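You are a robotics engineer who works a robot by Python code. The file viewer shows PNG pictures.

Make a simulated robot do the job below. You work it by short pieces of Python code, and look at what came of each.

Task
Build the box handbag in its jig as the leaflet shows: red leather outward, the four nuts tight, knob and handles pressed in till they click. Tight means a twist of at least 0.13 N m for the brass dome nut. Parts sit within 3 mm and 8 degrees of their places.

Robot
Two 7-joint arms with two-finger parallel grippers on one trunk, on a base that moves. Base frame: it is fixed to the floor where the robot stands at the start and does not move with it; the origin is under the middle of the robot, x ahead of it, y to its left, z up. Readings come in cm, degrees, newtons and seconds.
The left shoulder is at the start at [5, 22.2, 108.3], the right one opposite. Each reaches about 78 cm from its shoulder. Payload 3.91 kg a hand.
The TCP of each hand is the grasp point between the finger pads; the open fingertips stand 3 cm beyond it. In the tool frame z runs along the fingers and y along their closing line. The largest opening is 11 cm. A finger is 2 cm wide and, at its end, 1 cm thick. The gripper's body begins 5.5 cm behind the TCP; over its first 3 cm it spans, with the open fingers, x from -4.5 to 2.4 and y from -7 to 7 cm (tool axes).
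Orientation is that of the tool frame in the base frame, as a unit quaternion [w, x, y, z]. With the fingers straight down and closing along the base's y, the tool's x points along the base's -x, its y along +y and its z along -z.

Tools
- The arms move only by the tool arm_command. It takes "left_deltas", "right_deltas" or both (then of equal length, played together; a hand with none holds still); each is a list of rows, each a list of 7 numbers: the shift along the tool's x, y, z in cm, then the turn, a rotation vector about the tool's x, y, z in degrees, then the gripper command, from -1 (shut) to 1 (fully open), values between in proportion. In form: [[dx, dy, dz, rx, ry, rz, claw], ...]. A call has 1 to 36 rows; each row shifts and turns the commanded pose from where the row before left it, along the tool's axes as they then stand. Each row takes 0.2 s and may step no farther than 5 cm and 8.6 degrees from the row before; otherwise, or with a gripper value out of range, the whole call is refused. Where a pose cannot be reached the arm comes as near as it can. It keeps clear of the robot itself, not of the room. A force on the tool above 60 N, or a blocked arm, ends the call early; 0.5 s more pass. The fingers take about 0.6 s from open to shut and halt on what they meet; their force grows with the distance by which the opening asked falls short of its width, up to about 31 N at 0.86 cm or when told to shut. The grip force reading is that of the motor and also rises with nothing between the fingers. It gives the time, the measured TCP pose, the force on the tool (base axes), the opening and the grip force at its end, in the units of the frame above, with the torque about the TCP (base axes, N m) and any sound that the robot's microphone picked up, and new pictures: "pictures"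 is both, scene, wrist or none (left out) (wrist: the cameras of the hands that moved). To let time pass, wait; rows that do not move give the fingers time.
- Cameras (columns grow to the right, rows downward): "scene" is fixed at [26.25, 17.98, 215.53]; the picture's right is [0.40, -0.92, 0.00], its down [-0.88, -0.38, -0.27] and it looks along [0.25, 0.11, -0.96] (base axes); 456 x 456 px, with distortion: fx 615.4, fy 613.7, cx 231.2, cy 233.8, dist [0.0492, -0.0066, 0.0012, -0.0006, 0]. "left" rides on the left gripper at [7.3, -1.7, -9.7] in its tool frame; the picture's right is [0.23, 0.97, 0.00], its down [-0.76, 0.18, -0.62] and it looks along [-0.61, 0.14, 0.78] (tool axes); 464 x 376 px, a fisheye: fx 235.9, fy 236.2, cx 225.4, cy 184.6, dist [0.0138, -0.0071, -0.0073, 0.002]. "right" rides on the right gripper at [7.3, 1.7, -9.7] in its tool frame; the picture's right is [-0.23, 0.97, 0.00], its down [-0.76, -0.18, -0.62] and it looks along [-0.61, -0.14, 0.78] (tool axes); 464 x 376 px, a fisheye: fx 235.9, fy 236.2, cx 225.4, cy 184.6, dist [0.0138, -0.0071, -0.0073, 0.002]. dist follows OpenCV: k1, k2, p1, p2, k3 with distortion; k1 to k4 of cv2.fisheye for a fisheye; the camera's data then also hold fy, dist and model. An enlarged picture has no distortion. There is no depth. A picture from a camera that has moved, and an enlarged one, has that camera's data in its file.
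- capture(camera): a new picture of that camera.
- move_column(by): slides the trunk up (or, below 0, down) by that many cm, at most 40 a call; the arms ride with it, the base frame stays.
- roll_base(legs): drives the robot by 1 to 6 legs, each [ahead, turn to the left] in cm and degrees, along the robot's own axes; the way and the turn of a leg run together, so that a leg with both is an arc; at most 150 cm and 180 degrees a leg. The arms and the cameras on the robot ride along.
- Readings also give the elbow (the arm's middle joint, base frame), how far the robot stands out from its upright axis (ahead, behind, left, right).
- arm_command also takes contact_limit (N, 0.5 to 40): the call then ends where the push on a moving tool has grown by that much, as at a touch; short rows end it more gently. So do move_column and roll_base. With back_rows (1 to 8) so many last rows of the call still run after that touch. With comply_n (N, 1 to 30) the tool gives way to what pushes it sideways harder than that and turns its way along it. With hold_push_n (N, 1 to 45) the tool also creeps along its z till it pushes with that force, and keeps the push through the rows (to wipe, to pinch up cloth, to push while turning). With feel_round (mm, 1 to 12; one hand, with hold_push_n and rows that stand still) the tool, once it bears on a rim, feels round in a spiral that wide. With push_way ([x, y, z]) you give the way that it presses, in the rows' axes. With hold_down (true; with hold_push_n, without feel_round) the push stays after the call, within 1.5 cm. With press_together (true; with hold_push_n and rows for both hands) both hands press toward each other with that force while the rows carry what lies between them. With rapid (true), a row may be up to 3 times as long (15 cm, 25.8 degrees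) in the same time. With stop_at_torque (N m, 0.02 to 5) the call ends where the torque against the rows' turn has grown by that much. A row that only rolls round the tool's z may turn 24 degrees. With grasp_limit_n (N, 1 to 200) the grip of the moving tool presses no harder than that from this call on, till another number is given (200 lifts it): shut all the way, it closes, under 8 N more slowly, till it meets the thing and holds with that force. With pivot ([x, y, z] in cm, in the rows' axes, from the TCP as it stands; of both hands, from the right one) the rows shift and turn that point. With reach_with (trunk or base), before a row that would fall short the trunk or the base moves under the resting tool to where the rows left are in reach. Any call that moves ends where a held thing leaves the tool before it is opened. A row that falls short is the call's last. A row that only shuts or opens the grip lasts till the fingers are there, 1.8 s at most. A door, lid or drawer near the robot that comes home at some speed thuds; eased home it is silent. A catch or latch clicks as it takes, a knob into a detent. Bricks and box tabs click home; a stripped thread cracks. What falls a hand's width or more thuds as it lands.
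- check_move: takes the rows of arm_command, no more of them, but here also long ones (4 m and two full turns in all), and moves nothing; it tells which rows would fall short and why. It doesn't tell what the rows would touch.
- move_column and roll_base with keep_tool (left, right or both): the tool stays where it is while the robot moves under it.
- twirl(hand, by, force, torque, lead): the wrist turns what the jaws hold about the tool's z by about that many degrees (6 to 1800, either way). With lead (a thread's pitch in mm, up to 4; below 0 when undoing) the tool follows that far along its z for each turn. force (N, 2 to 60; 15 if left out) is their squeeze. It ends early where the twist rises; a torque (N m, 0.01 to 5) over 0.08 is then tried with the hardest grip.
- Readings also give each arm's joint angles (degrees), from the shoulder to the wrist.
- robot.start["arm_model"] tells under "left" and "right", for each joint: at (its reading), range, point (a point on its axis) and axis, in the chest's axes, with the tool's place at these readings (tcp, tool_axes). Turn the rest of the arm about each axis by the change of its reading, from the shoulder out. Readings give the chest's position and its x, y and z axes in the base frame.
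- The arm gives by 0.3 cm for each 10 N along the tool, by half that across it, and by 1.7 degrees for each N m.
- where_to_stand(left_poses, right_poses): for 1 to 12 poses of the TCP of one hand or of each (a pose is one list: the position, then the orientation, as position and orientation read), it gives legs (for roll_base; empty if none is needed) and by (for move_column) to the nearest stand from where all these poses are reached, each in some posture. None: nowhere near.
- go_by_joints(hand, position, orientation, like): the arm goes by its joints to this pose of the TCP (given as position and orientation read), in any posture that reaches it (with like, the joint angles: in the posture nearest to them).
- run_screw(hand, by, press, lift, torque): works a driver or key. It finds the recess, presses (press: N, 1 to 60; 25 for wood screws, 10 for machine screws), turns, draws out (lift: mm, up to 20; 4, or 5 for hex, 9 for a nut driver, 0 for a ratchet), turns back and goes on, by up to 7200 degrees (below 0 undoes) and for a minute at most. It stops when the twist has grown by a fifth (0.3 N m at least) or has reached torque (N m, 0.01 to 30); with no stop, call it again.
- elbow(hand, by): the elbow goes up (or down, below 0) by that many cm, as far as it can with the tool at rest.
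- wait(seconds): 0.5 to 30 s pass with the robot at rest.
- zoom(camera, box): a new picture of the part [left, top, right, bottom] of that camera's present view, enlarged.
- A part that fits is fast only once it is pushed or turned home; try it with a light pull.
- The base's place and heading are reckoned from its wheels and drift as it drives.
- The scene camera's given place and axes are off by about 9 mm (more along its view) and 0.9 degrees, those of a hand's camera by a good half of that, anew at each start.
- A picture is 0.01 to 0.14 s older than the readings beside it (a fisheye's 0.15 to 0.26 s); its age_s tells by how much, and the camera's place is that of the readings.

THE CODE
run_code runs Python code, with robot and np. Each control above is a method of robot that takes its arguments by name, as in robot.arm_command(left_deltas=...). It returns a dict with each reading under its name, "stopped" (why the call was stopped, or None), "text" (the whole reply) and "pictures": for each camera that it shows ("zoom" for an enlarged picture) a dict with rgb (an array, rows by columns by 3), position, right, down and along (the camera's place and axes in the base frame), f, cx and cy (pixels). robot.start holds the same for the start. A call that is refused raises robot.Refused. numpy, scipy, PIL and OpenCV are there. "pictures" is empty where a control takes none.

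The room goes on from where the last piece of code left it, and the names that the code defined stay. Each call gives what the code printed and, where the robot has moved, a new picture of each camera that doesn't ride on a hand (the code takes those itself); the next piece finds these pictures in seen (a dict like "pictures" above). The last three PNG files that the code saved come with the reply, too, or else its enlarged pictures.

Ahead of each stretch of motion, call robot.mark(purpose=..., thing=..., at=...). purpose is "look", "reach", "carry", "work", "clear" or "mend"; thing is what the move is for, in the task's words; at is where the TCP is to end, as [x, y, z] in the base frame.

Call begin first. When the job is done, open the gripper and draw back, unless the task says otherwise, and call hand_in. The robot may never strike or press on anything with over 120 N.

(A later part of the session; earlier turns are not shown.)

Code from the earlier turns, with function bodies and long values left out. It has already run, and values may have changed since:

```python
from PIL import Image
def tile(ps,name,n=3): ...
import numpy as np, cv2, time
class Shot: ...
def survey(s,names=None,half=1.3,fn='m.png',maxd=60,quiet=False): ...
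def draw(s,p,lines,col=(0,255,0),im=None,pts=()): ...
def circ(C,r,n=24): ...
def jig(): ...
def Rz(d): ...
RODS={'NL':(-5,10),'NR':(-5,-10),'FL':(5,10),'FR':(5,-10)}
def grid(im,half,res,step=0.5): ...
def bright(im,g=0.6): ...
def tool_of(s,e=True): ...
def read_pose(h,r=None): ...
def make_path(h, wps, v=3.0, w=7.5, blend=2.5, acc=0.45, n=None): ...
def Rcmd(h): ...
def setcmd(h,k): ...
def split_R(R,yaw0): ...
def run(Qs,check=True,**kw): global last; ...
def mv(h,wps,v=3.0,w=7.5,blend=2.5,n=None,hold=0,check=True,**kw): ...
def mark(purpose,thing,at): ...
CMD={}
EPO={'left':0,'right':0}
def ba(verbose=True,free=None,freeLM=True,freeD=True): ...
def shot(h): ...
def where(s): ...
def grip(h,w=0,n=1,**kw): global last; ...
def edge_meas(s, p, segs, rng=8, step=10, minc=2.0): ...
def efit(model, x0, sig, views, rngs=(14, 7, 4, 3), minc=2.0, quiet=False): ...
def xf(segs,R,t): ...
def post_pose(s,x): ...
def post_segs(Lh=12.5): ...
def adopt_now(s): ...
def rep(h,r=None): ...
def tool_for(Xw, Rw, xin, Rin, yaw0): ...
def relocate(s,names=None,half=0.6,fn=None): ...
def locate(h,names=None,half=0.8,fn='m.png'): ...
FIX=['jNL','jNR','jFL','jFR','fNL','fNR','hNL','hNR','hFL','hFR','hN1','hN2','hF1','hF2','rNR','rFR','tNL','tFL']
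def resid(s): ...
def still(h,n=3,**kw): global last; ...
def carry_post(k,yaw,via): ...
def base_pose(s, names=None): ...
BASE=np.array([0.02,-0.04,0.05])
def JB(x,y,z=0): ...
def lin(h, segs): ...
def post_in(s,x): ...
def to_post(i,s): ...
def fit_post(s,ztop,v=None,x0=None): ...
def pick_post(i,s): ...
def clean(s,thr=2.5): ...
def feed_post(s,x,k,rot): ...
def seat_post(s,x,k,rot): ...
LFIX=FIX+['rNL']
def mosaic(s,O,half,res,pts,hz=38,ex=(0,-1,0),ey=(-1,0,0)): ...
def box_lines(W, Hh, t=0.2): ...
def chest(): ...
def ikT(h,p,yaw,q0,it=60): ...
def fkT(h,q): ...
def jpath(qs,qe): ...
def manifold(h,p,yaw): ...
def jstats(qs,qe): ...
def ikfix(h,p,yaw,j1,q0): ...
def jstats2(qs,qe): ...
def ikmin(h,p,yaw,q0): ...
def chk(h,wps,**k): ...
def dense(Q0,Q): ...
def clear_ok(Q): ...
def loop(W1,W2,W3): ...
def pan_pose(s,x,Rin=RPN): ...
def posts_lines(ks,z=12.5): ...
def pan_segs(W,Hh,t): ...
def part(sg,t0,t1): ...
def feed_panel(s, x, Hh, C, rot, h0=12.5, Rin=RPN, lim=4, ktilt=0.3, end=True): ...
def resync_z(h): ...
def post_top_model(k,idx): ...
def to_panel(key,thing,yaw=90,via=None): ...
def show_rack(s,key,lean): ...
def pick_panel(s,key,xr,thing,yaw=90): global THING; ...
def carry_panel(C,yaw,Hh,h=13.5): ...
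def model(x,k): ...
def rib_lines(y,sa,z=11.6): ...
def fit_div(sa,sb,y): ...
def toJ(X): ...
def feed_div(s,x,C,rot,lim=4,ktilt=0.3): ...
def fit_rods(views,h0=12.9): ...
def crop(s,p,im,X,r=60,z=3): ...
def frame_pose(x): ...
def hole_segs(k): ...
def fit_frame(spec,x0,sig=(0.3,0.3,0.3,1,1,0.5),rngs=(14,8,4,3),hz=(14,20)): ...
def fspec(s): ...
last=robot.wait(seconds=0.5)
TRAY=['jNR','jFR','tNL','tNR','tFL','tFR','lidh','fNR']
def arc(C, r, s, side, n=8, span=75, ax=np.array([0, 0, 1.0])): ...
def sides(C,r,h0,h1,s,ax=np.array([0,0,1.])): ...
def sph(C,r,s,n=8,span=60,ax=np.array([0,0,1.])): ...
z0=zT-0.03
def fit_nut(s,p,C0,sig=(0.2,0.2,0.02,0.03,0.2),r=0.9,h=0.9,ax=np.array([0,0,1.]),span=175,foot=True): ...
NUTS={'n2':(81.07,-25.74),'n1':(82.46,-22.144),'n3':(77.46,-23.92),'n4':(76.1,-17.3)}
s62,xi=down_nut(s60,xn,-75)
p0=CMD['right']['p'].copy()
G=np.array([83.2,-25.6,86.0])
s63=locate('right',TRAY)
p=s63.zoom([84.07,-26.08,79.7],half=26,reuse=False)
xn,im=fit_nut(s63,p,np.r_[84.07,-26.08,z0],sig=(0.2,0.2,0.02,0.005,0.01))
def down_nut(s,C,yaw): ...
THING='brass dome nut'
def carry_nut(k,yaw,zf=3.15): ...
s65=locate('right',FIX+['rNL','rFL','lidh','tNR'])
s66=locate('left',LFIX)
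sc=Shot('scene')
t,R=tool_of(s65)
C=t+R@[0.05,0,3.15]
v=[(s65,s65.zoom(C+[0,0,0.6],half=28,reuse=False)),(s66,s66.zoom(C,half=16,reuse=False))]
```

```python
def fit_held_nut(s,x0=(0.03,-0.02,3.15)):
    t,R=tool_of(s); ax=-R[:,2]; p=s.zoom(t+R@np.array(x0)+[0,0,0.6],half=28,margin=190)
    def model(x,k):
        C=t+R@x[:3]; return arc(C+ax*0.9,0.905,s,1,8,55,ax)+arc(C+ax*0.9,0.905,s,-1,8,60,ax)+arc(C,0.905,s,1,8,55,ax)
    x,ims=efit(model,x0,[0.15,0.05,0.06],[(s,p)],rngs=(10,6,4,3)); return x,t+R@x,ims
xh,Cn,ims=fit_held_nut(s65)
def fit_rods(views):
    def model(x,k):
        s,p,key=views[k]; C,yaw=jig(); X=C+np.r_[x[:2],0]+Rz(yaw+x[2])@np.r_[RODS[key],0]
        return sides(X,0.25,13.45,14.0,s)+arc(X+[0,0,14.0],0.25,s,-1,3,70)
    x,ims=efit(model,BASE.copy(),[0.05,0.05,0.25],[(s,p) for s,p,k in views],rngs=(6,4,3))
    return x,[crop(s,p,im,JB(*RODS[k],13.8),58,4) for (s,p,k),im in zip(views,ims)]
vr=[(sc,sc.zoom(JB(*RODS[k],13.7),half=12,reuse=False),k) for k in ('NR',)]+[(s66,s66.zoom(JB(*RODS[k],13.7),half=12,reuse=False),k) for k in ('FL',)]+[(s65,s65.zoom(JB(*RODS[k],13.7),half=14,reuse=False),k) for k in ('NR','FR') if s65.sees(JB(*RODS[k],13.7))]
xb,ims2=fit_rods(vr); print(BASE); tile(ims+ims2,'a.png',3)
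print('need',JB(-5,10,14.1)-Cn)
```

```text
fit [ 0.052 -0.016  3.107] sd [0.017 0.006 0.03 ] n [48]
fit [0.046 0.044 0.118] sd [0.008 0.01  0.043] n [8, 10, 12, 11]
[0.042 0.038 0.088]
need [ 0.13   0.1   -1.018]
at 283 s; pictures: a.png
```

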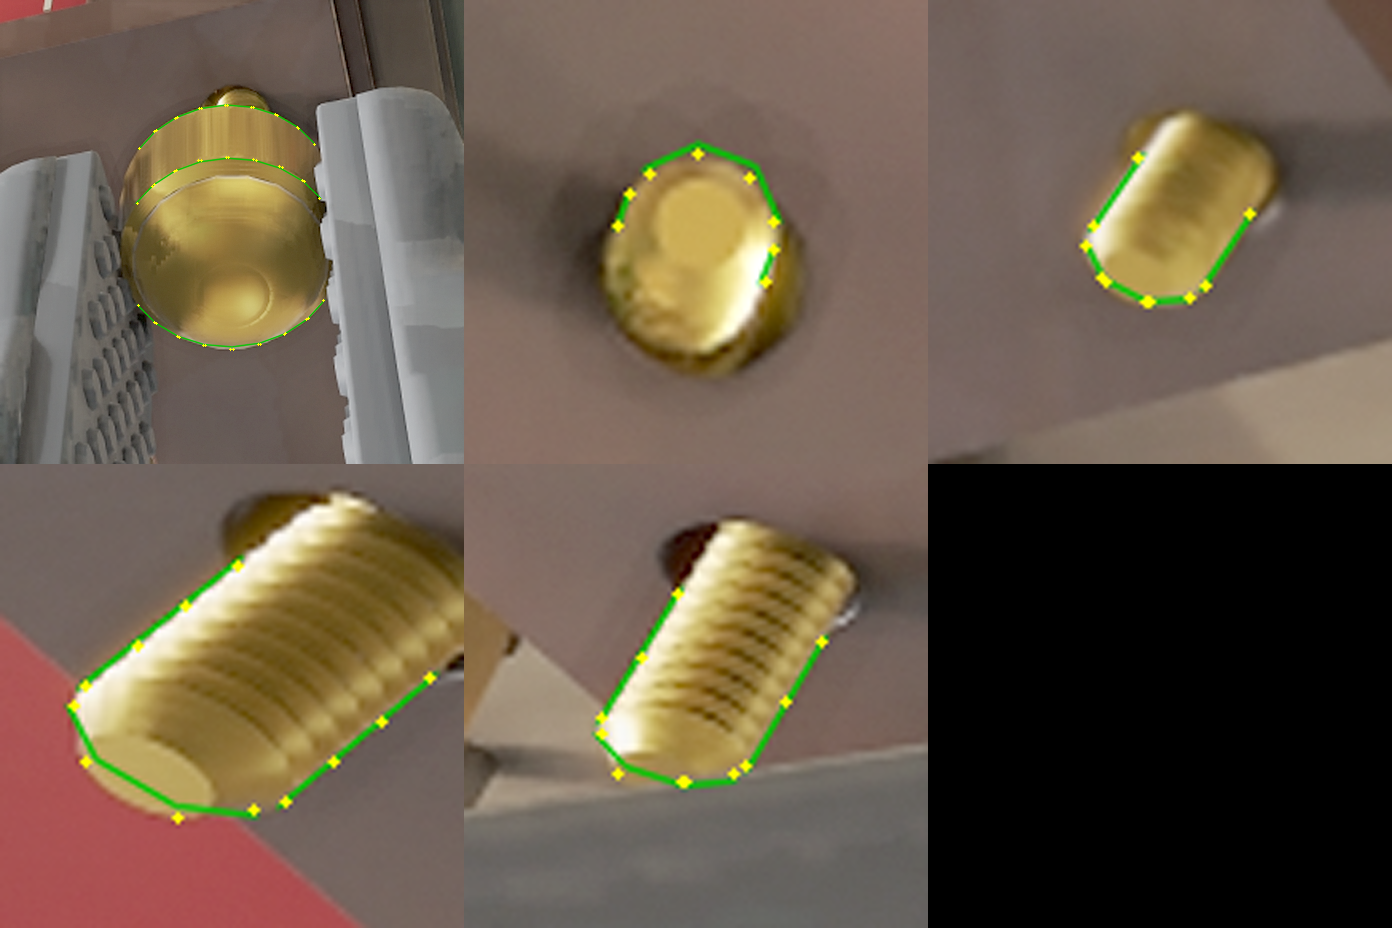

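```python
BASE[:]=xb[:3]
def set_nut(s,Cn,k):
    adopt_now(s); d=JB(*RODS[k],14.1)-Cn; p=CMD['right']['p']+d
    mark('carry',THING,p)
    Q=lin('right',[(p+[0,0,0.35],None,None,0.4*CMD['right']['tilt'],0.2),(p+[0,0,-0.65],None,None,None,0.125)])
    run({'right':Q},contact_limit=3); EPO['right']+=1
    robot_wait(); s2=locate('right',RL); clean(s2); xh,Cn,ims=fit_held_nut(s2); print('nut foot',toJ(Cn)[0]-np.r_[RODS[k],0]); tile(ims,'a.png',1)
    return s2,Cn
def robot_wait(h='right'):
    global last
    last=robot.wait(seconds=0.5); rep(h)
RL=FIX+['rNL','rFL','lidh','tNR','tFR']
s67,Cn=set_nut(s65,Cn,'NL')
```

```text
R t=285.1 p [57.49 17.86 97.34] yaw -0.3 tilt [-0.2  0. ] F [ 0.2 -1.2  0.1] M [ 0.02 -0.02  0.03] w 1.64 gf 31.3 q [111  -5 -92  99 -70  83 -77] ["stopped in row 9 (right hand): the force on the tool changed by as much as was asked; the commanded pose now lies on the row's line, as far along as t"]
R t=285.6 p [57.5  17.87 97.35] yaw -0.3 tilt [-0.2  0. ] F [-0.1 -0.4 -0.9] M [-0.02  0.01 -0.01] w 1.64 gf 30.9 q [111  -5 -92  99 -70  83 -77] []
n 7 res [0.1 0.1 0.3 0.3 0.3 0.4 2.7]
shot 80 tool at [57.523 17.996 97.224] yaw -0.30 tilt [-0.122  0.099] | minus cmd [0.023 0.176 0.644] 0.03 [-0.104  0.071]
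fit [ 0.054 -0.015  3.105] sd [0.017 0.006 0.03 ] n [48]
nut foot [ 0.02   0.173 14.096]
at 286 s; pictures: scene, a.png
```

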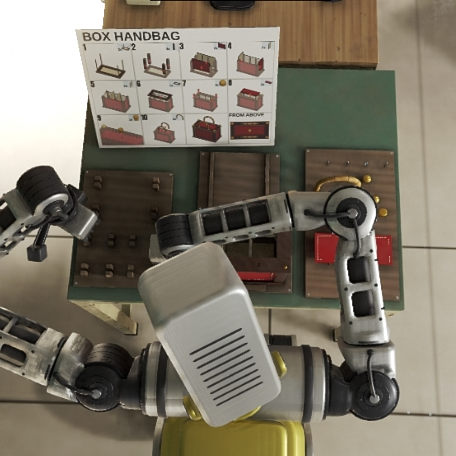

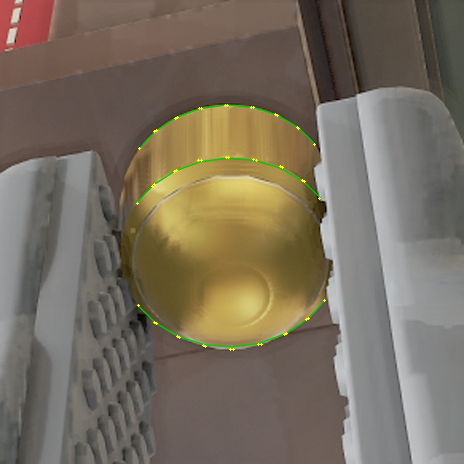

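```python
FSEG={'hN1':hole_segs('N1'),'hN2':hole_segs('N2'),'hF1':hole_segs('F1'),'hF2':hole_segs('F2')}
def corner_segs(k,L_=2.5):
    sa,sb=np.sign(RODS[k]); return [((sa*6.1,sb*11.1,0),(sa*(6.1-L_),sb*11.1,0)),((sa*6.1,sb*11.1,0),(sa*6.1,sb*(11.1-L_),0))]
for k in RODS: FSEG['c'+k]=corner_segs(k)
def seg_c(sg): return np.mean([np.r_[a,b].reshape(2,3).mean(0) for a,b in sg],0)
def fit_frame2(spec,x0,sig=(0.1,0.1,0.03,0.05,0.05,0.3),rngs=(8,5,3),half=None):
    O,Rf=frame_pose(x0); spec=[(s,n) for s,n in spec if s.sees(O+Rf@seg_c(FSEG[n]))]
    vs=[(s,s.zoom(O+Rf@seg_c(FSEG[n]),half=half or (14 if s.cam=='scene' else 38),margin=120)) for s,n in spec]
    def model(x,i): O,Rf=frame_pose(x); return xf(FSEG[spec[i][1]],Rf,O)
    return efit(model,x0,sig,vs,rngs=rngs)
sc=Shot('scene'); s68=locate('left',LFIX); clean(s68)
xF3,ims=fit_frame2([(sc,'cNR'),(sc,'hN2'),(s68,'cFL'),(s68,'hF1'),(s68,'hN1'),(s68,'cNL'),(s68,'hF2')],np.r_[0,0,13.31,0,0,0])
xF4,ims2=fit_frame2([(s67,'hN1'),(s67,'hN2'),(s67,'cNL'),(s67,'cNR')],xF3,sig=(0.2,0.2,0.05,0.01,0.01,0.05))
tile(ims+ims2,'a.png',4)
```

```text
n 7 res [0.  0.  0.1 0.2 0.3 0.4 3. ]
shot 82 tool at [ 60.748  37.084 108.842] yaw -29.82 tilt [-0.251 -0.317] | minus cmd [-0.252  0.084 -0.158] 0.18 [-0.251 -0.317]
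fit [-0.006 -0.067 13.281 -0.005 -0.002 -0.149] sd [0.008 0.007 0.017 0.048 0.049 0.045] n [34, 20, 14, 20, 5, 14, 7]
fit [ 0.028 -0.093 13.279 -0.004 -0.002 -0.16 ] sd [0.008 0.009 0.012 0.01  0.01  0.034] n [20, 20, 33, 16]
at 286 s; pictures: a.png
```

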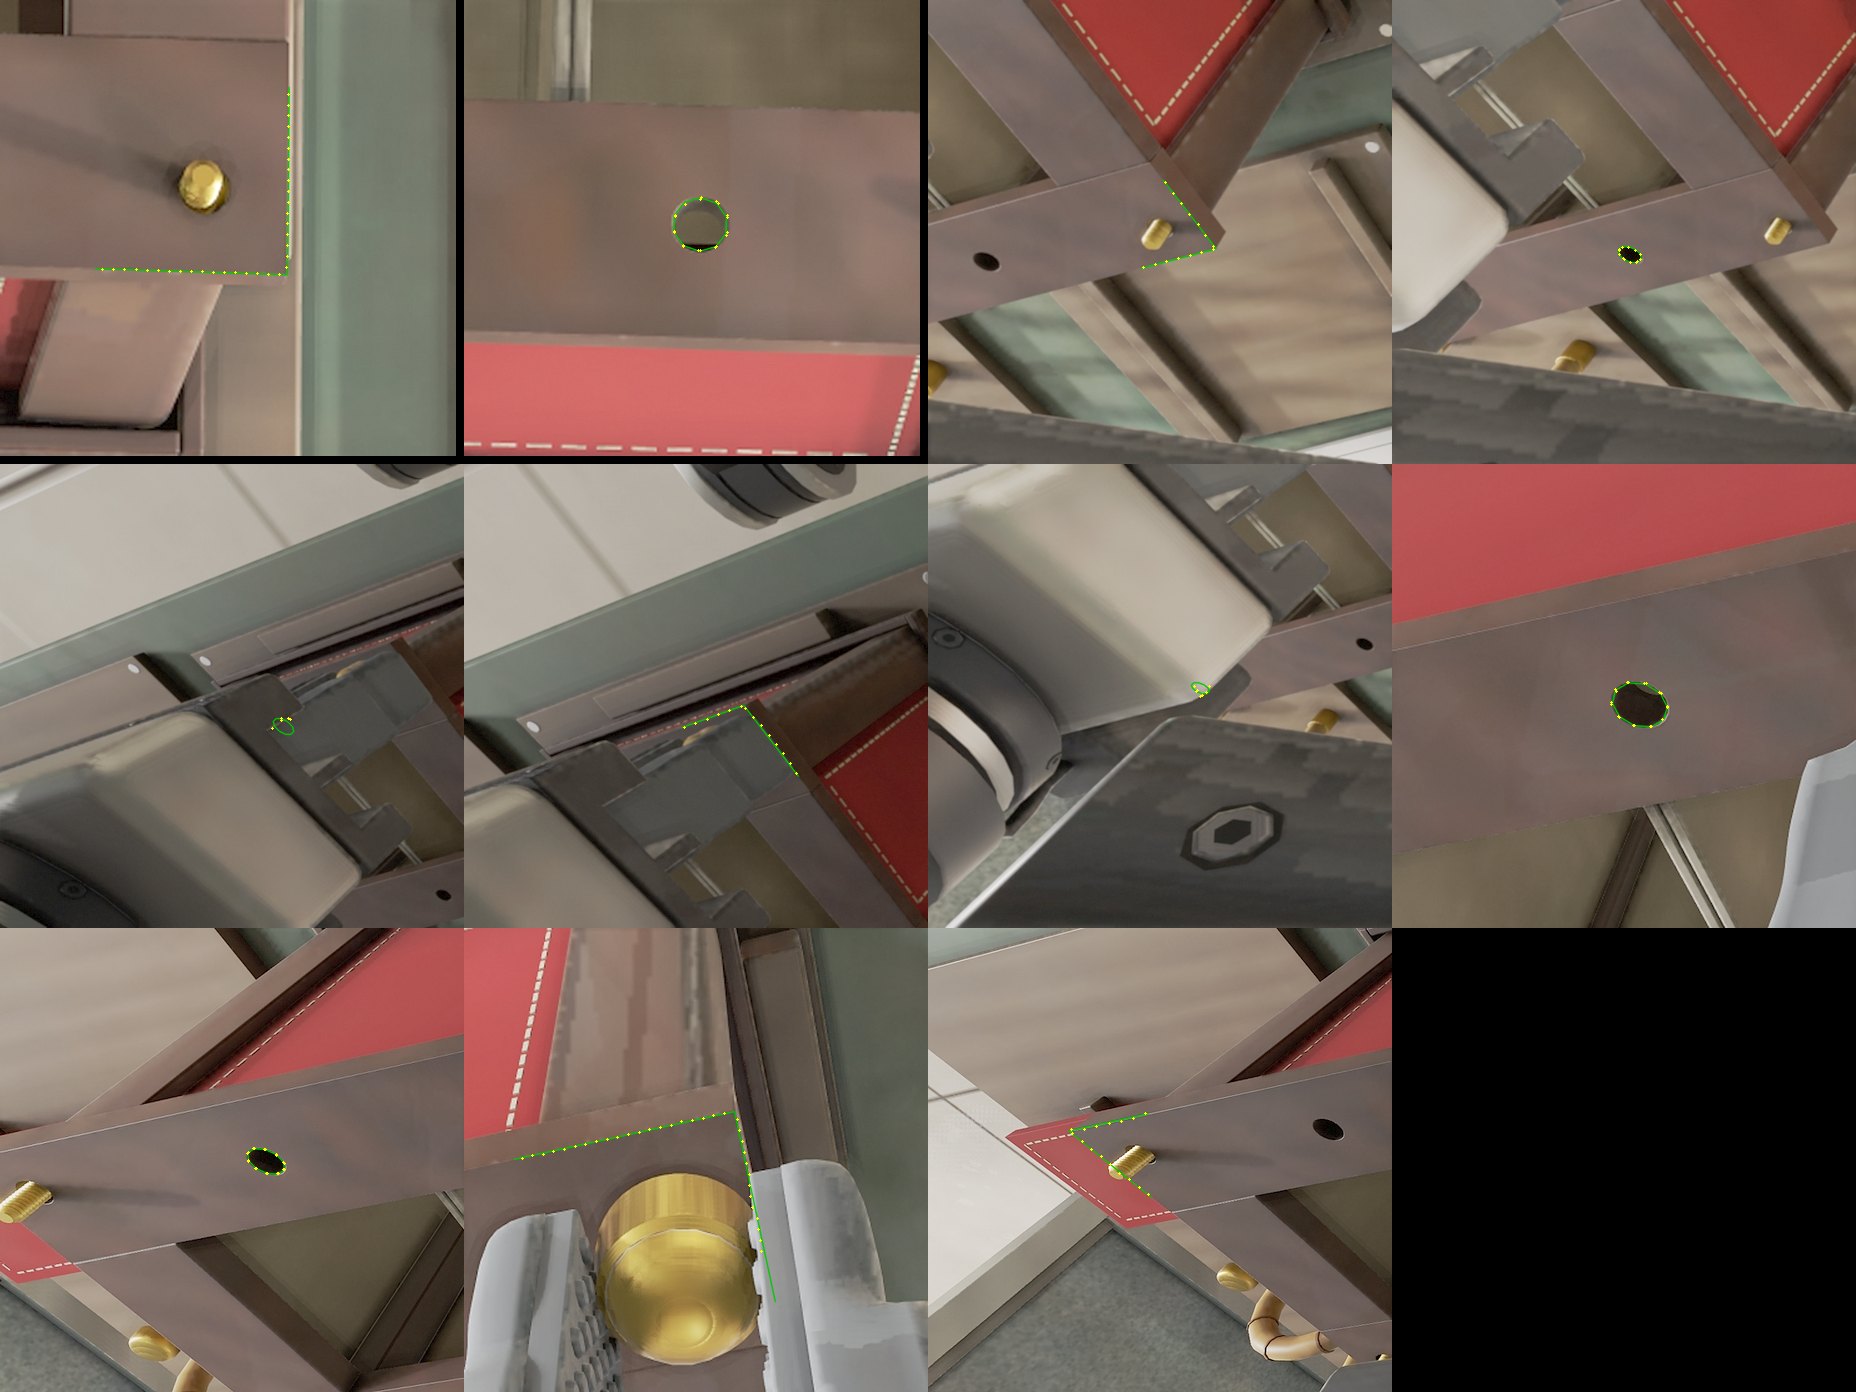

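```python
adopt_now(s67); c=CMD['right']; p=c['p'].copy(); d=np.array([0.0,-0.19,0])
mark('work',THING,p+d)
Q=np.array([np.r_[p+d*min(1,i/4),c['yaw'],c['tilt'],0] for i in range(1,8)])
run({'right':Q},hold_push_n=2.5); EPO['right']+=1
def nut_state(k,fn='a.png'):
    robot_wait(); s2=locate('right',RL); clean(s2); xh,Cn,ims=fit_held_nut(s2); print('nut foot',toJ(Cn)[0]-np.r_[RODS[k],0]); tile(ims+[bright(s2.p['rgb'],0.7)],fn,2)
    return s2,Cn
s69,Cn=nut_state('NL')
```

```text
R t=287.3 p [57.42 17.77 96.77] yaw -0.3 tilt [-0.1  0.1] F [ 1.1 -0.2 -1.1] M [ 0.02 -0.03 -0.05] w 1.65 gf 31.3 q [111  -5 -93 100 -70  83 -77] []
R t=287.8 p [57.42 17.77 96.77] yaw -0.3 tilt [-0.1  0.1] F [ 0.  -0.2 -2.1] M [ 0.03  0.03 -0.04] w 1.64 gf 30.8 q [111  -5 -93 100 -70  83 -77] []
n 7 res [0.1 0.1 0.2 0.2 0.3 0.4 2.8]
shot 83 tool at [57.533 17.814 96.727] yaw -0.31 tilt [-0.068  0.134] | minus cmd [ 0.01   0.009 -0.497] -0.00 [0.055 0.035]
fit [ 0.049 -0.015  3.121] sd [0.017 0.005 0.03 ] n [48]
nut foot [ 0.032 -0.006 13.583]
at 288 s; pictures: scene, a.png
```

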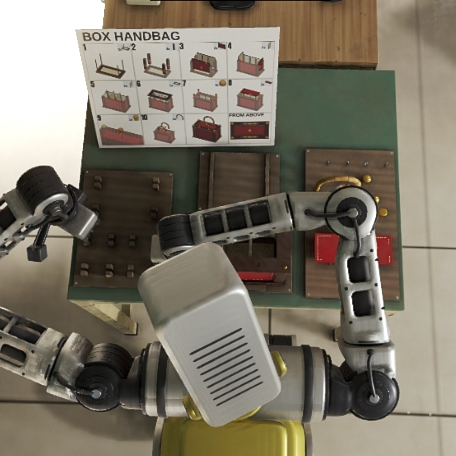

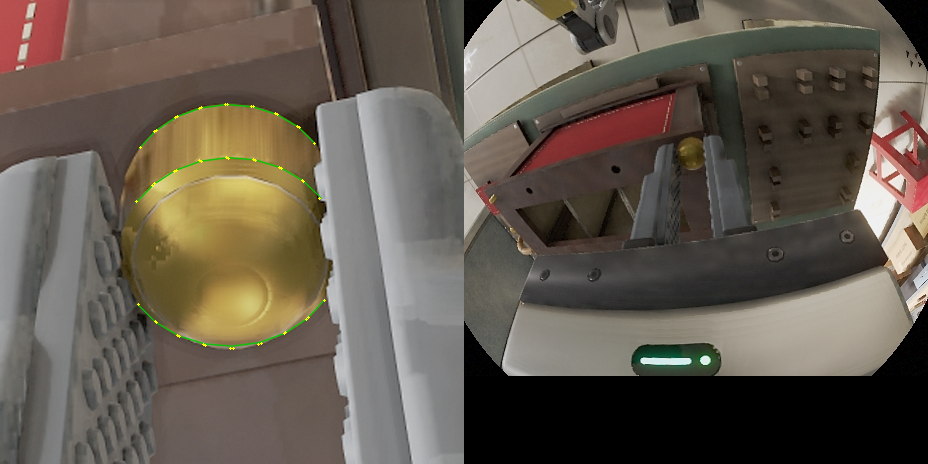

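```python
adopt_now(s69)
def twirl(by,**k):
    global last
    last=robot.twirl(hand='right',by=by,**k); rep('right'); EPO['right']+=1
    p,R=read_pose('right'); y,tl=split_R(R,CMD['right']['yaw'])
    CMD['right']['w']=last['right_grip_width']; CMD['right']['p'][2]=p[2]; CMD['right']['yaw']=y
    print([l for l in last['text'].split('\n') if not l.startswith(('time','left_','right_','trunk','robot x','stands','chest'))])
mark('work',THING,CMD['right']['p']+[0,0,-0.3])
twirl(720,lead=0.8,force=15,torque=0.18)
s70,Cn=nut_state('NL')
```

```text
R t=323.6 p [57.27 17.95 96.64] yaw 179.1 tilt [0.2 0.4] F [ 0.7 -0.3 -0.4] M [-0.02  0.01  0.01] w 2.77 gf 0.1 q [ 124   -6 -103  100  -58   70   97] ['fingers rolled: 720.0', 'strokes: 6']
['fingers rolled: 720.0', 'strokes: 6']
R t=324.2 p [57.27 17.95 96.64] yaw 179.1 tilt [0.2 0.4] F [-0.7 -0.2 -0.6] M [-0.01 -0.02  0.02] w 2.77 gf 0.0 q [ 124   -6 -103  100  -58   70   97] []
n 2 res [0.1 0.2]
shot 84 tool at [57.363 17.811 96.545] yaw 179.10 tilt [0.15  0.442] | minus cmd [-0.17  -0.003 -0.095] -0.03 [0.217 0.309]
fit [ 0.025 -0.017  3.124] sd [0.017 0.005 0.03 ] n [48]
nut foot [-0.08   0.034 13.398]
at 324 s; pictures: scene, a.png
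```

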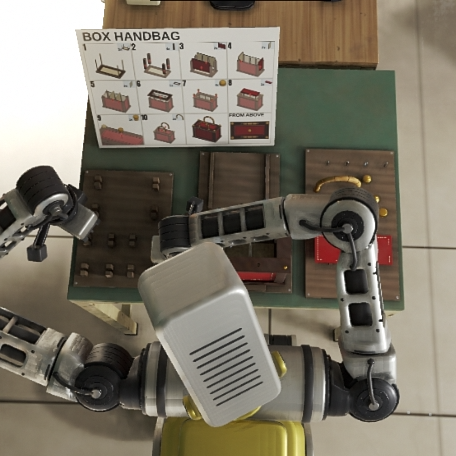

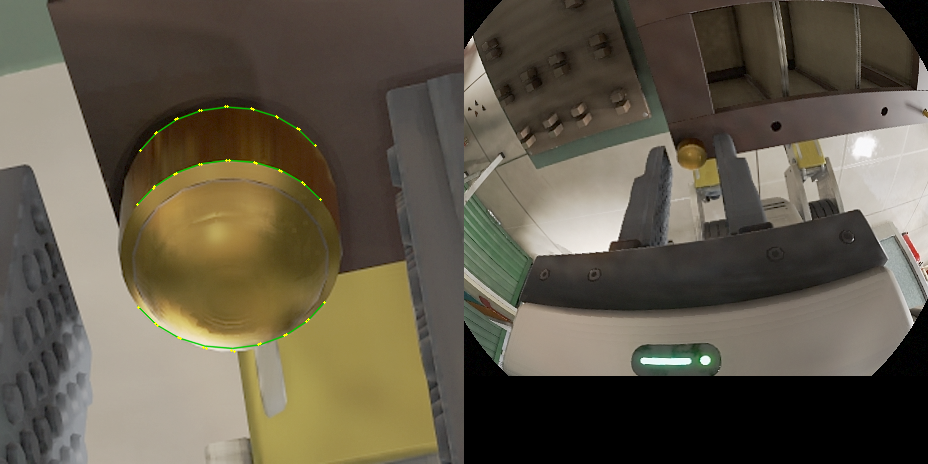

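```python
J70={'NL':-80}
def fixyaw(k):
    g=-(last['right_joint angles'][6]-J70[k]); y=CMD['right']['yaw']; CMD['right']['yaw']=y+360*np.round((g-y)/360)
fixyaw('NL'); print(CMD['right']['yaw'])
mark('work',THING,CMD['right']['p']+[0,0,-0.1])
twirl(900,lead=0.8,force=15,torque=0.18); fixyaw('NL'); print(CMD['right']['yaw'])
s71,Cn=nut_state('NL')
```

```text
-180.86735479309903
R t=369.9 p [57.32 17.77 96.38] yaw -210.4 tilt [0.3 0.6] F [ 0.2 -0.1 -0.1] M [ 0.01  0.01 -0.01] w 2.79 gf 0.1 q [ 127   -8 -106  100  -54   66  125] ['fingers rolled: 541.0', 'strokes: 6', 'stopped: the twist at the wrist rose to the torque asked for']
['fingers rolled: 541.0', 'strokes: 6', 'stopped: the twist at the wrist rose to the torque asked for']
-210.4325668859171
R t=370.4 p [57.32 17.77 96.38] yaw -210.5 tilt [0.4 0.6] F [-0.7  0.7  0.6] M [-0.03  0.03  0.  ] w 2.79 gf 0.1 q [ 127   -8 -106  100  -54   66  125] []
n 3 res [0.1 0.5 2.7]
shot 85 tool at [57.344 17.87  96.357] yaw -210.52 tilt [0.354 0.475] | minus cmd [-0.188  0.055 -0.023] -0.09 [0.422 0.341]
fit [ 0.042 -0.018  3.051] sd [0.018 0.006 0.031] n [46]
nut foot [-0.079  0.08  13.283]
at 370 s; pictures: scene, a.png
```

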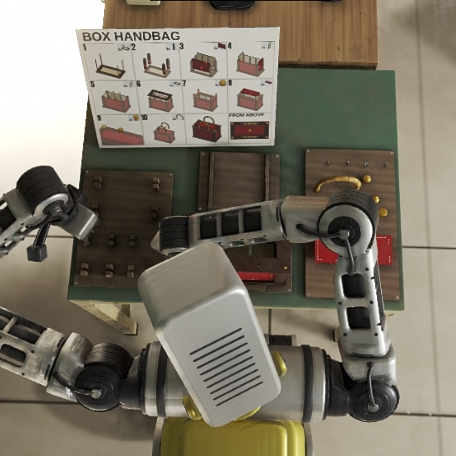

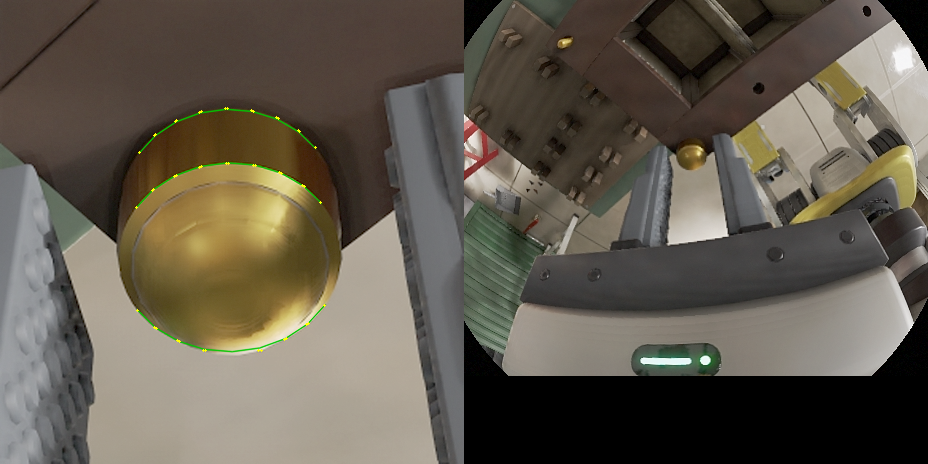

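```python
def to_nut(s,key,yaw,C=None,zpre=87.5,thing='brass dome nut'):
    adopt_now(s); p0=CMD['right']['p'].copy(); G=np.r_[NUTS[key] if C is None else C,zpre]; d=(p0-G)[:2]; d/=np.linalg.norm(d)
    mark('reach',thing,G)
    mv('right',[(np.r_[p0[:2],101.5],None,None,(0,0,0)),(np.r_[G[:2]+3*d,99.5],yaw,2.9),(G+[0,0,3],),(G,)],v=3.4,w=8.2,blend=4,hold=2)
    s2=locate('right',TRAY+['jNL','jFL','fNL']); clean(s2); return s2
def see_nut(s,key):
    p=s.zoom(np.r_[NUTS[key],z0+0.7],half=28,reuse=False)
    xn,im=fit_nut(s,p,np.r_[NUTS[key],z0],sig=(0.2,0.2,0.02,0.005,0.01),r=0.908); tile(im+[bright(s.p['rgb'],0.7)],'a.png',2); return xn
def see_rods(ks_scene,ks_left):
    global sc
    sc=Shot('scene'); sl=locate('left',LFIX); clean(sl)
    vr=[(sc,sc.zoom(JB(*RODS[k],13.7),half=12,reuse=False),k) for k in ks_scene]+[(sl,sl.zoom(JB(*RODS[k],13.7),half=12,reuse=False),k) for k in ks_left]
    xb,ims=fit_rods(vr); BASE[:]=xb[:3]; tile(ims,'b.png',5)
s72=to_nut(s71,'n3',-190); xn=see_nut(s72,'n3'); see_rods(['FL','FR','NR'],['FL'])
```

```text
R t=374.7 p [ 77.5  -24.08  87.44] yaw -190.3 tilt [ 0.1 -0. ] F [-0.2 -0.6  0. ] M [-0.01 -0.02  0.  ] w 2.85 gf 0.2 q [ 109   52 -122   90  -78   74   43] []
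n 2 res [0.3 0.5]
shot 86 tool at [ 77.554 -24.179  87.429] yaw -190.39 tilt [0.046 0.026] | minus cmd [ 0.094 -0.259 -0.071] -0.39 [0.046 0.026]
fit [ 77.403 -23.903  78.989   0.91    0.901] sd [0.009 0.005 0.02  0.003 0.009] n [56]
n 7 res [0.1 0.1 0.1 0.3 0.3 0.4 3. ]
shot 88 tool at [ 60.747  37.078 108.845] yaw -29.82 tilt [-0.243 -0.349] | minus cmd [-0.253  0.078 -0.155] 0.18 [-0.243 -0.349]
fit [-0.016  0.063 -0.034] sd [0.007 0.006 0.035] n [10, 10, 10, 10]
at 375 s; pictures: scene, a.png
```

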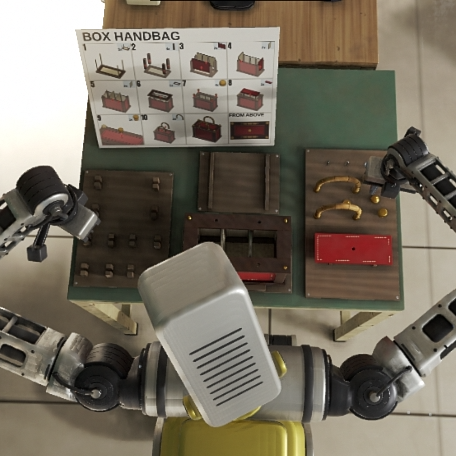

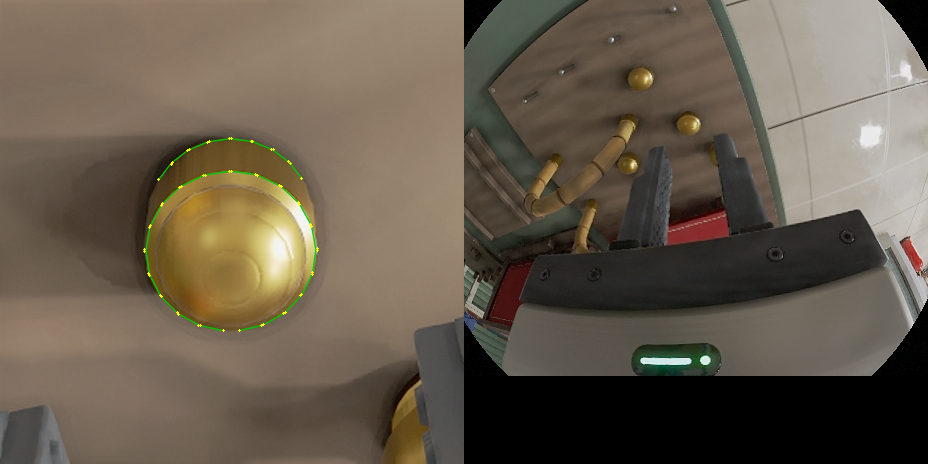

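```python
def down_nut(s,C,yaw,zt=3.3):
    adopt_now(s); G=np.r_[C[:2],z0+zt]
    mark('reach',THING,G)
    mv('right',[(G+[0,0,1.9],yaw,2.9,0.3*CMD['right']['tilt'])],v=1.6,hold=2)
    s2=shot('right'); p=s2.zoom(np.r_[C[:2],z0+0.6],half=30,reuse=False)
    x,im=fit_nut(s2,p,np.r_[C[:2],z0],sig=(0.3,0.3,0.1,0.005,0.01),r=0.908,span=175)
    t,R=tool_of(s2); xi=R.T@(x[:3]-t); print('nut foot in tool frame',xi); Image.fromarray(im[0]).save('a.png')
    nn=len(edge_meas(s2,p,arc(x[:3]+[0,0,0.9],0.908,s2,1,20,175),3))
    assert nn>25 and np.hypot(*xi[:2])<0.45,'nut not where expected'
    dxy=R@np.r_[xi[:2],0]; G=CMD['right']['p']+np.r_[dxy[:2],-(xi[2]-zt)]
    Q=lin('right',[(G+[0,0,0.6],None,2.8,None,0.5),(G,None,None,None,0.3)])
    run({'right':Q},contact_limit=4); assert not last['stopped']
    grip('right',0); assert 1.5<last['right_grip_width']<1.9
down_nut(s72,xn,-190)
carry_nut('FR',-180,3.3)
s73=locate('right',RL); clean(s73); xh,Cn,ims=fit_held_nut(s73,(0,-0.02,3.3)); print('need',JB(5,-10,14.1)-Cn)
ims[0]=draw(s73,s73.z[-1],[circ(JB(5,-10,13.29),0.25)],im=ims[0],col=(255,0,255))
tile(ims+[bright(s73.p['rgb'],0.7)],'b.png',2)
```

```text
R t=376.0 p [ 77.26 -23.67  84.31] yaw -189.9 tilt [0.  0.1] F [ 0.2 -0.9 -0.3] M [ 0.02 -0.01 -0.01] w 2.85 gf 0.0 q [ 105   52 -122   90  -80   70   44] []
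fit [ 77.43  -23.841  78.986   0.908   0.899] sd [0.03  0.012 0.064 0.004 0.008] n [56]
nut foot in tool frame [0.156 0.085 5.333]
R t=377.5 p [ 77.3  -23.87  82.27] yaw -190.0 tilt [0.  0.1] F [0.6 0.4 0.4] M [ 0.02  0.   -0.01] w 2.85 gf 0.0 q [ 104   51 -125   89  -80   66   44] []
R t=378.0 p [ 77.3  -23.86  82.26] yaw -189.9 tilt [0.  0.1] F [-0.7 -0.6 -0.7] M [0.01 0.01 0.  ] w 1.65 gf 31.3 q [ 104   51 -125   89  -80   66   44] []
R t=381.1 p [66.93 -1.83 98.25] yaw -179.8 tilt [-0.1 -0.1] F [ 0.1  0.9 -0.3] M [-0.02 -0.01  0.  ] w 1.65 gf 30.8 q [ 122   31 -110  112  -65   78   73] []
n 9 res [0.  0.1 0.1 0.3 0.4 0.4 0.5 0.6 0.6]
shot 90 tool at [67.035 -1.848 98.257] yaw -179.84 tilt [ 0.02  -0.062] | minus cmd [-0.422  0.293 -0.066] 0.16 [ 0.007 -0.07 ]
fit [ 0.121 -0.015  3.233] sd [0.017 0.006 0.031] n [47]
need [ 0.298 -0.31  -0.901]
at 381 s; pictures: scene, a.png, b.png
```

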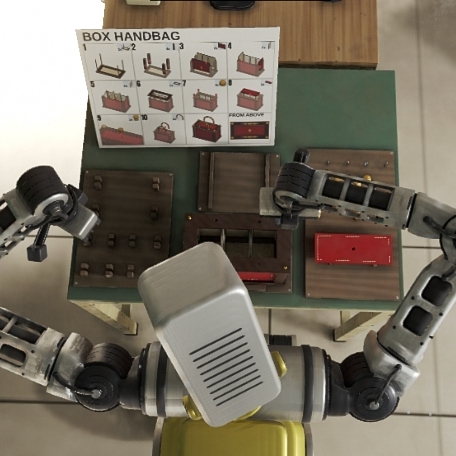

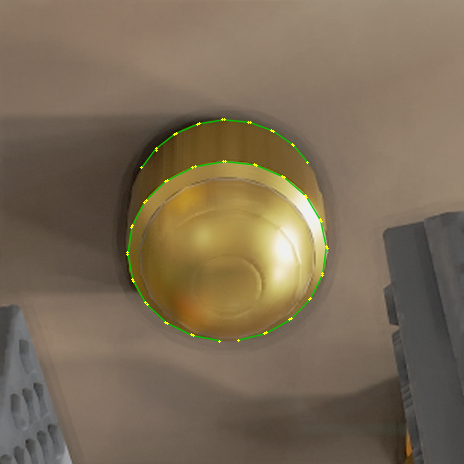

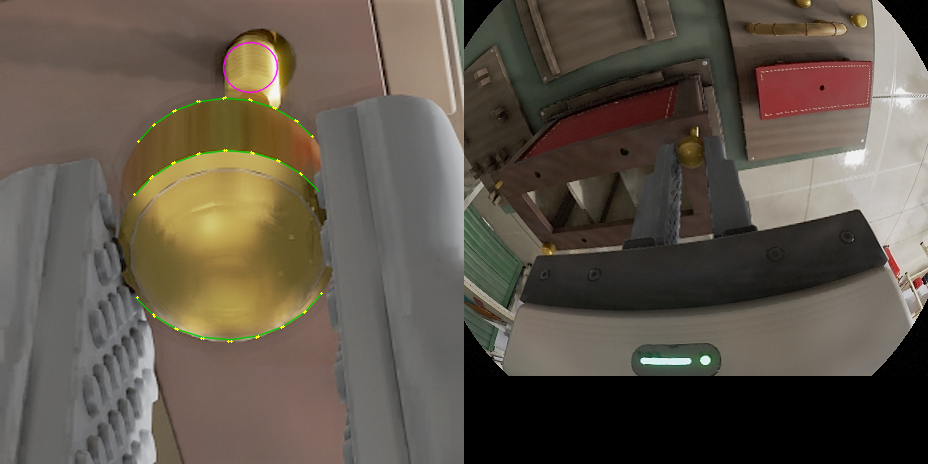

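```python
def set_nut(s,Cn,k,xh):
    adopt_now(s); d=JB(*RODS[k],14.1)-Cn; p=CMD['right']['p']+d
    mark('carry',THING,p+[0,0,-0.5])
    Q=lin('right',[(p+[0,0,0.3],None,None,0.5*CMD['right']['tilt'],0.25)])
    run({'right':np.r_[Q,Q[-1:],Q[-1:]]})
    s2=locate('right',RL); clean(s2); xh,Cn,ims=fit_held_nut(s2,xh); d=JB(*RODS[k],14.1)-Cn; print('need',d)
    p=CMD['right']['p']+d*[0.9,0.9,1]
    Q=lin('right',[(p+[0,0,0.12],None,None,None,0.12),(p+[0,0,-0.75],None,None,None,0.15)])
    run({'right':Q},contact_limit=3); EPO['right']+=1
    robot_wait(); s2=locate('right',RL); clean(s2); xh,Cn,ims=fit_held_nut(s2,xh); print('nut foot',toJ(Cn)[0]-np.r_[RODS[k],0]); tile(ims,'a.png',1)
    return s2,Cn,xh
s74,Cn,xh=set_nut(s73,Cn,'FR',xh)
```

```text
R t=382.5 p [67.33 -2.28 97.86] yaw -179.8 tilt [-0.1 -0.1] F [ 0.6  0.2 -0.6] M [-0.04  0.04  0.01] w 1.65 gf 31.3 q [ 122   31 -111  111  -66   78   72] []
n 9 res [0.2 0.3 0.3 0.3 0.4 0.4 0.5 0.5 0.6]
shot 91 tool at [67.39  -2.307 97.793] yaw -179.86 tilt [-0.05  -0.068] | minus cmd [ 0.057 -0.149  0.136] -0.03 [-0.06  -0.038]
fit [ 0.134 -0.014  3.206] sd [0.017 0.006 0.031] n [48]
need [-0.071  0.154 -0.463]
R t=385.2 p [67.21 -2.33 96.81] yaw -179.9 tilt [ 0.1 -0. ] F [ 0.5 -0.1  0.3] M [ 0.06 -0.    0.04] w 1.65 gf 30.8 q [ 121   31 -111  112  -67   77   73] ["stopped in row 10 (right hand): the force on the tool changed by as much as was asked; the commanded pose now lies on the row's line, as far along as "]
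R t=385.7 p [67.21 -2.33 96.81] yaw -179.8 tilt [ 0.1 -0. ] F [ 0.2  2.6 -0.9] M [ 0.07  0.05 -0.01] w 1.65 gf 30.6 q [ 121   31 -111  112  -67   77   73] []
n 9 res [0.1 0.1 0.2 0.2 0.3 0.5 0.5 0.6 0.6]
shot 92 tool at [67.312 -2.253 96.786] yaw -179.84 tilt [ 0.1   -0.036] | minus cmd [ 0.042 -0.234  0.342] -0.00 [ 0.09  -0.005]
fit [ 0.138 -0.013  3.2  ] sd [0.017 0.006 0.032] n [48]
nut foot [-0.005 -0.092 13.562]
at 386 s; pictures: scene, a.png
```

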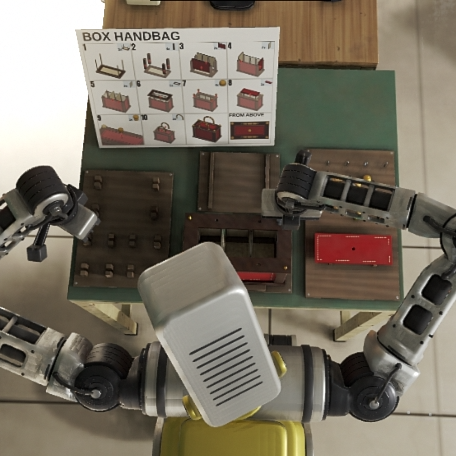

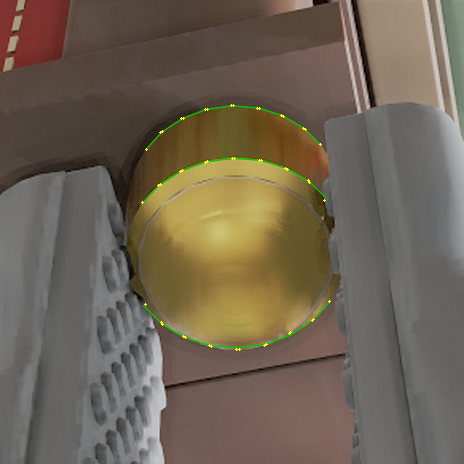

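```python
J70.update(FR=-107,NR=-84,FL=-100)
def screw(s,Cn,xh,k,bias=(0,0)):
    adopt_now(s); c=CMD['right']; R=Rcmd('right'); d=R@np.r_[xh[:2],0]+np.r_[bias,0]
    mark('work',THING,c['p']+d+[0,0,-0.3])
    if np.hypot(*d[:2])>0.08:
        p=c['p'].copy(); run({'right':lin('right',[(p+[0,0,0.001],None,2.6,None,1),(p+d,None,None,None,1)])})
    twirl(1700,lead=0.8,force=15,torque=0.18); fixyaw(k)
    robot_wait(); s2=locate('right',RL); clean(s2); xh,Cn,ims=fit_held_nut(s2,(0,0,xh[2]-0.03)); print('nut foot',toJ(Cn)[0]-np.r_[RODS[k],0]); tile(ims+[bright(s2.p['rgb'],0.7)],'a.png',2)
    return s2
s75=screw(s74,Cn,xh,'FR',(0,0.05))
```

```text
R t=386.6 p [67.34 -2.11 96.91] yaw -179.9 tilt [ 0.2 -0.2] F [-0.1 -0.6  0.4] M [0.04 0.01 0.02] w 2.57 gf 0.1 q [ 121   31 -111  112  -67   77   73] []
R t=456.4 p [67.49 -2.06 96.68] yaw -214.8 tilt [0.  0.5] F [ 0.7 -0.6  0.1] M [-0.02 -0.03 -0.02] w 2.78 gf 0.0 q [ 91  33 -78 111 -84 102 114] ['fingers rolled: 1118.0', 'strokes: 9', 'stopped: the twist at the wrist rose to the torque asked for']
['fingers rolled: 1118.0', 'strokes: 9', 'stopped: the twist at the wrist rose to the torque asked for']
R t=456.9 p [67.49 -2.06 96.68] yaw -214.8 tilt [0.  0.5] F [-0.1  0.7  0.2] M [-0.    0.02 -0.04] w 2.78 gf 0.1 q [ 91  33 -78 111 -84 102 114] []
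n 10 res [0.1 0.1 0.2 0.2 0.2 0.3 0.3 0.5 0.7 1.4]
shot 93 tool at [67.483 -2.167 96.65 ] yaw -214.83 tilt [0.011 0.687] | minus cmd [ 0.033  0.022 -0.03 ] -0.02 [-0.089  0.723]
fit [ 0.057 -0.004  3.239] sd [0.018 0.006 0.034] n [48]
nut foot [ 0.036 -0.055 13.387]
at 457 s; pictures: scene, a.png
```

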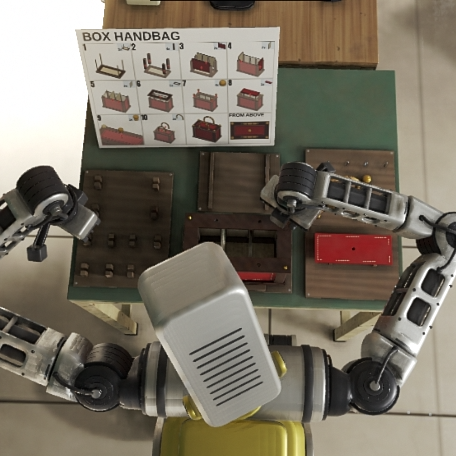

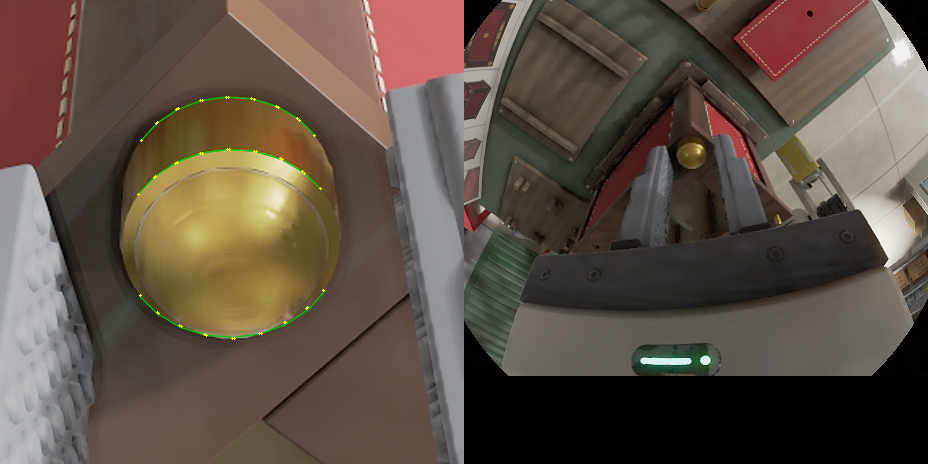

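```python
s76=to_nut(s75,'n1',-185); xn=see_nut(s76,'n1'); see_rods(['FL','NR'],['FL'])
```

```text
R t=460.0 p [ 82.39 -22.11  87.24] yaw -185.3 tilt [0. 0.] F [-0.2  0.6 -0.1] M [0. 0. 0.] w 2.87 gf 0.1 q [ 84  45 -86  75 -94  89  35] []
n 3 res [0.  0.3 0.3]
shot 94 tool at [ 82.409 -22.18   87.212] yaw -185.19 tilt [0.016 0.145] | minus cmd [-0.051 -0.036 -0.288] -0.19 [0.016 0.145]
fit [ 82.397 -22.104  78.987   0.908   0.9  ] sd [0.009 0.004 0.02  0.003 0.009] n [56]
n 7 res [0.  0.1 0.1 0.3 0.3 0.4 3. ]
shot 96 tool at [ 60.746  37.079 108.838] yaw -29.82 tilt [-0.244 -0.328] | minus cmd [-0.254  0.079 -0.162] 0.18 [-0.244 -0.328]
fit [ 0.003  0.024 -0.074] sd [0.009 0.008 0.045] n [10, 10, 10]
at 460 s; pictures: scene, a.png
```

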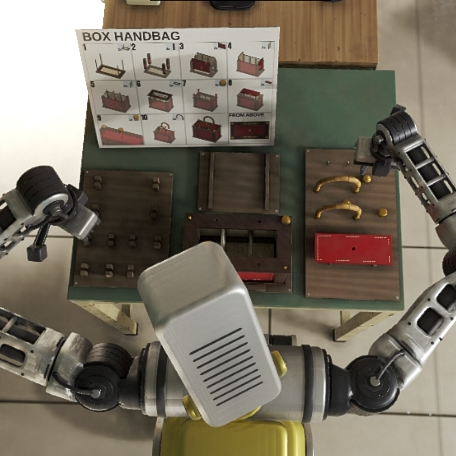

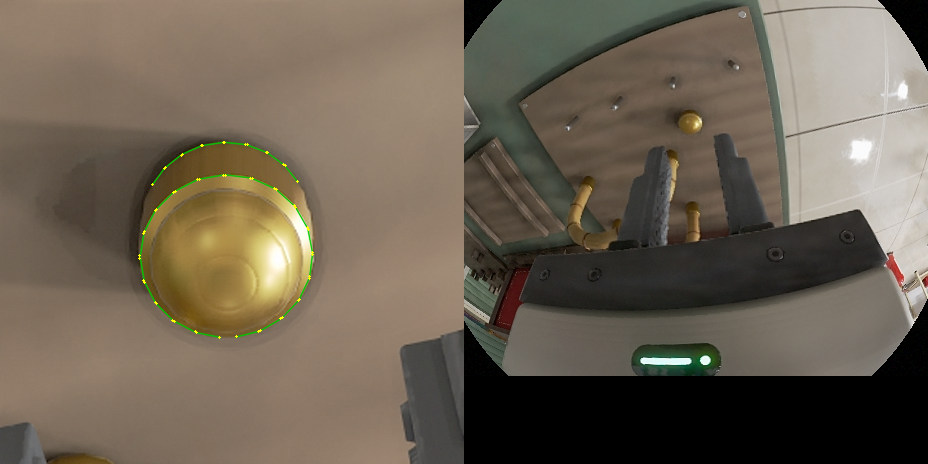

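```python
assert np.hypot(*(xn[:2]-NUTS['n1']))<0.3
down_nut(s76,xn,-185)
carry_nut('FL',-180,3.3)
s77=locate('right',RL); clean(s77); xh,Cn,ims=fit_held_nut(s77,(0.05,-0.02,3.25)); print('need',JB(5,10,14.1)-Cn)
ims[0]=draw(s77,s77.z[-1],[circ(JB(5,10,13.29),0.25)],im=ims[0],col=(255,0,255))
tile(ims+[bright(s77.p['rgb'],0.7)],'a.png',2)
```

```text
R t=461.3 p [ 82.38 -22.04  84.54] yaw -185.3 tilt [0. 0.] F [-0.3  0.1  0.1] M [0.01 0.02 0.04] w 2.87 gf 0.2 q [ 81  45 -86  75 -95  86  35] []
fit [ 82.408 -22.079  79.025   0.91    0.9  ] sd [0.031 0.01  0.065 0.004 0.008] n [56]
nut foot in tool frame [-0.06  -0.061  5.572]
R t=463.0 p [ 82.28 -22.04  82.3 ] yaw -185.3 tilt [0. 0.] F [-0.5 -0.2 -1.2] M [ 0.01 -0.02 -0.03] w 2.87 gf 0.0 q [ 79  45 -87  74 -96  84  35] []
R t=463.6 p [ 82.24 -22.05  82.28] yaw -185.2 tilt [ 0.1 -0.4] F [-0.1 -0.1 -0.5] M [-0.02 -0.03 -0.01] w 1.67 gf 31.1 q [ 79  45 -87  75 -96  83  35] []
R t=467.9 p [67.05 17.93 98.63] yaw -179.9 tilt [ 0.3 -0.2] F [-0.5 -0.8  0.5] M [ 0.03  0.01 -0.02] w 1.67 gf 30.7 q [100  -4 -84  81 -81  96  86] []
n 7 res [0.1 0.1 0.3 0.3 0.4 1.  2.5]
shot 98 tool at [67.289 17.732 98.482] yaw -179.93 tilt [ 0.253 -0.098] | minus cmd [-0.146 -0.084  0.159] 0.07 [ 0.248 -0.142]
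fit [ 0.098 -0.017  3.194] sd [0.017 0.005 0.031] n [48]
need [ 0.042  0.053 -1.164]
at 468 s; pictures: scene, a.png
```

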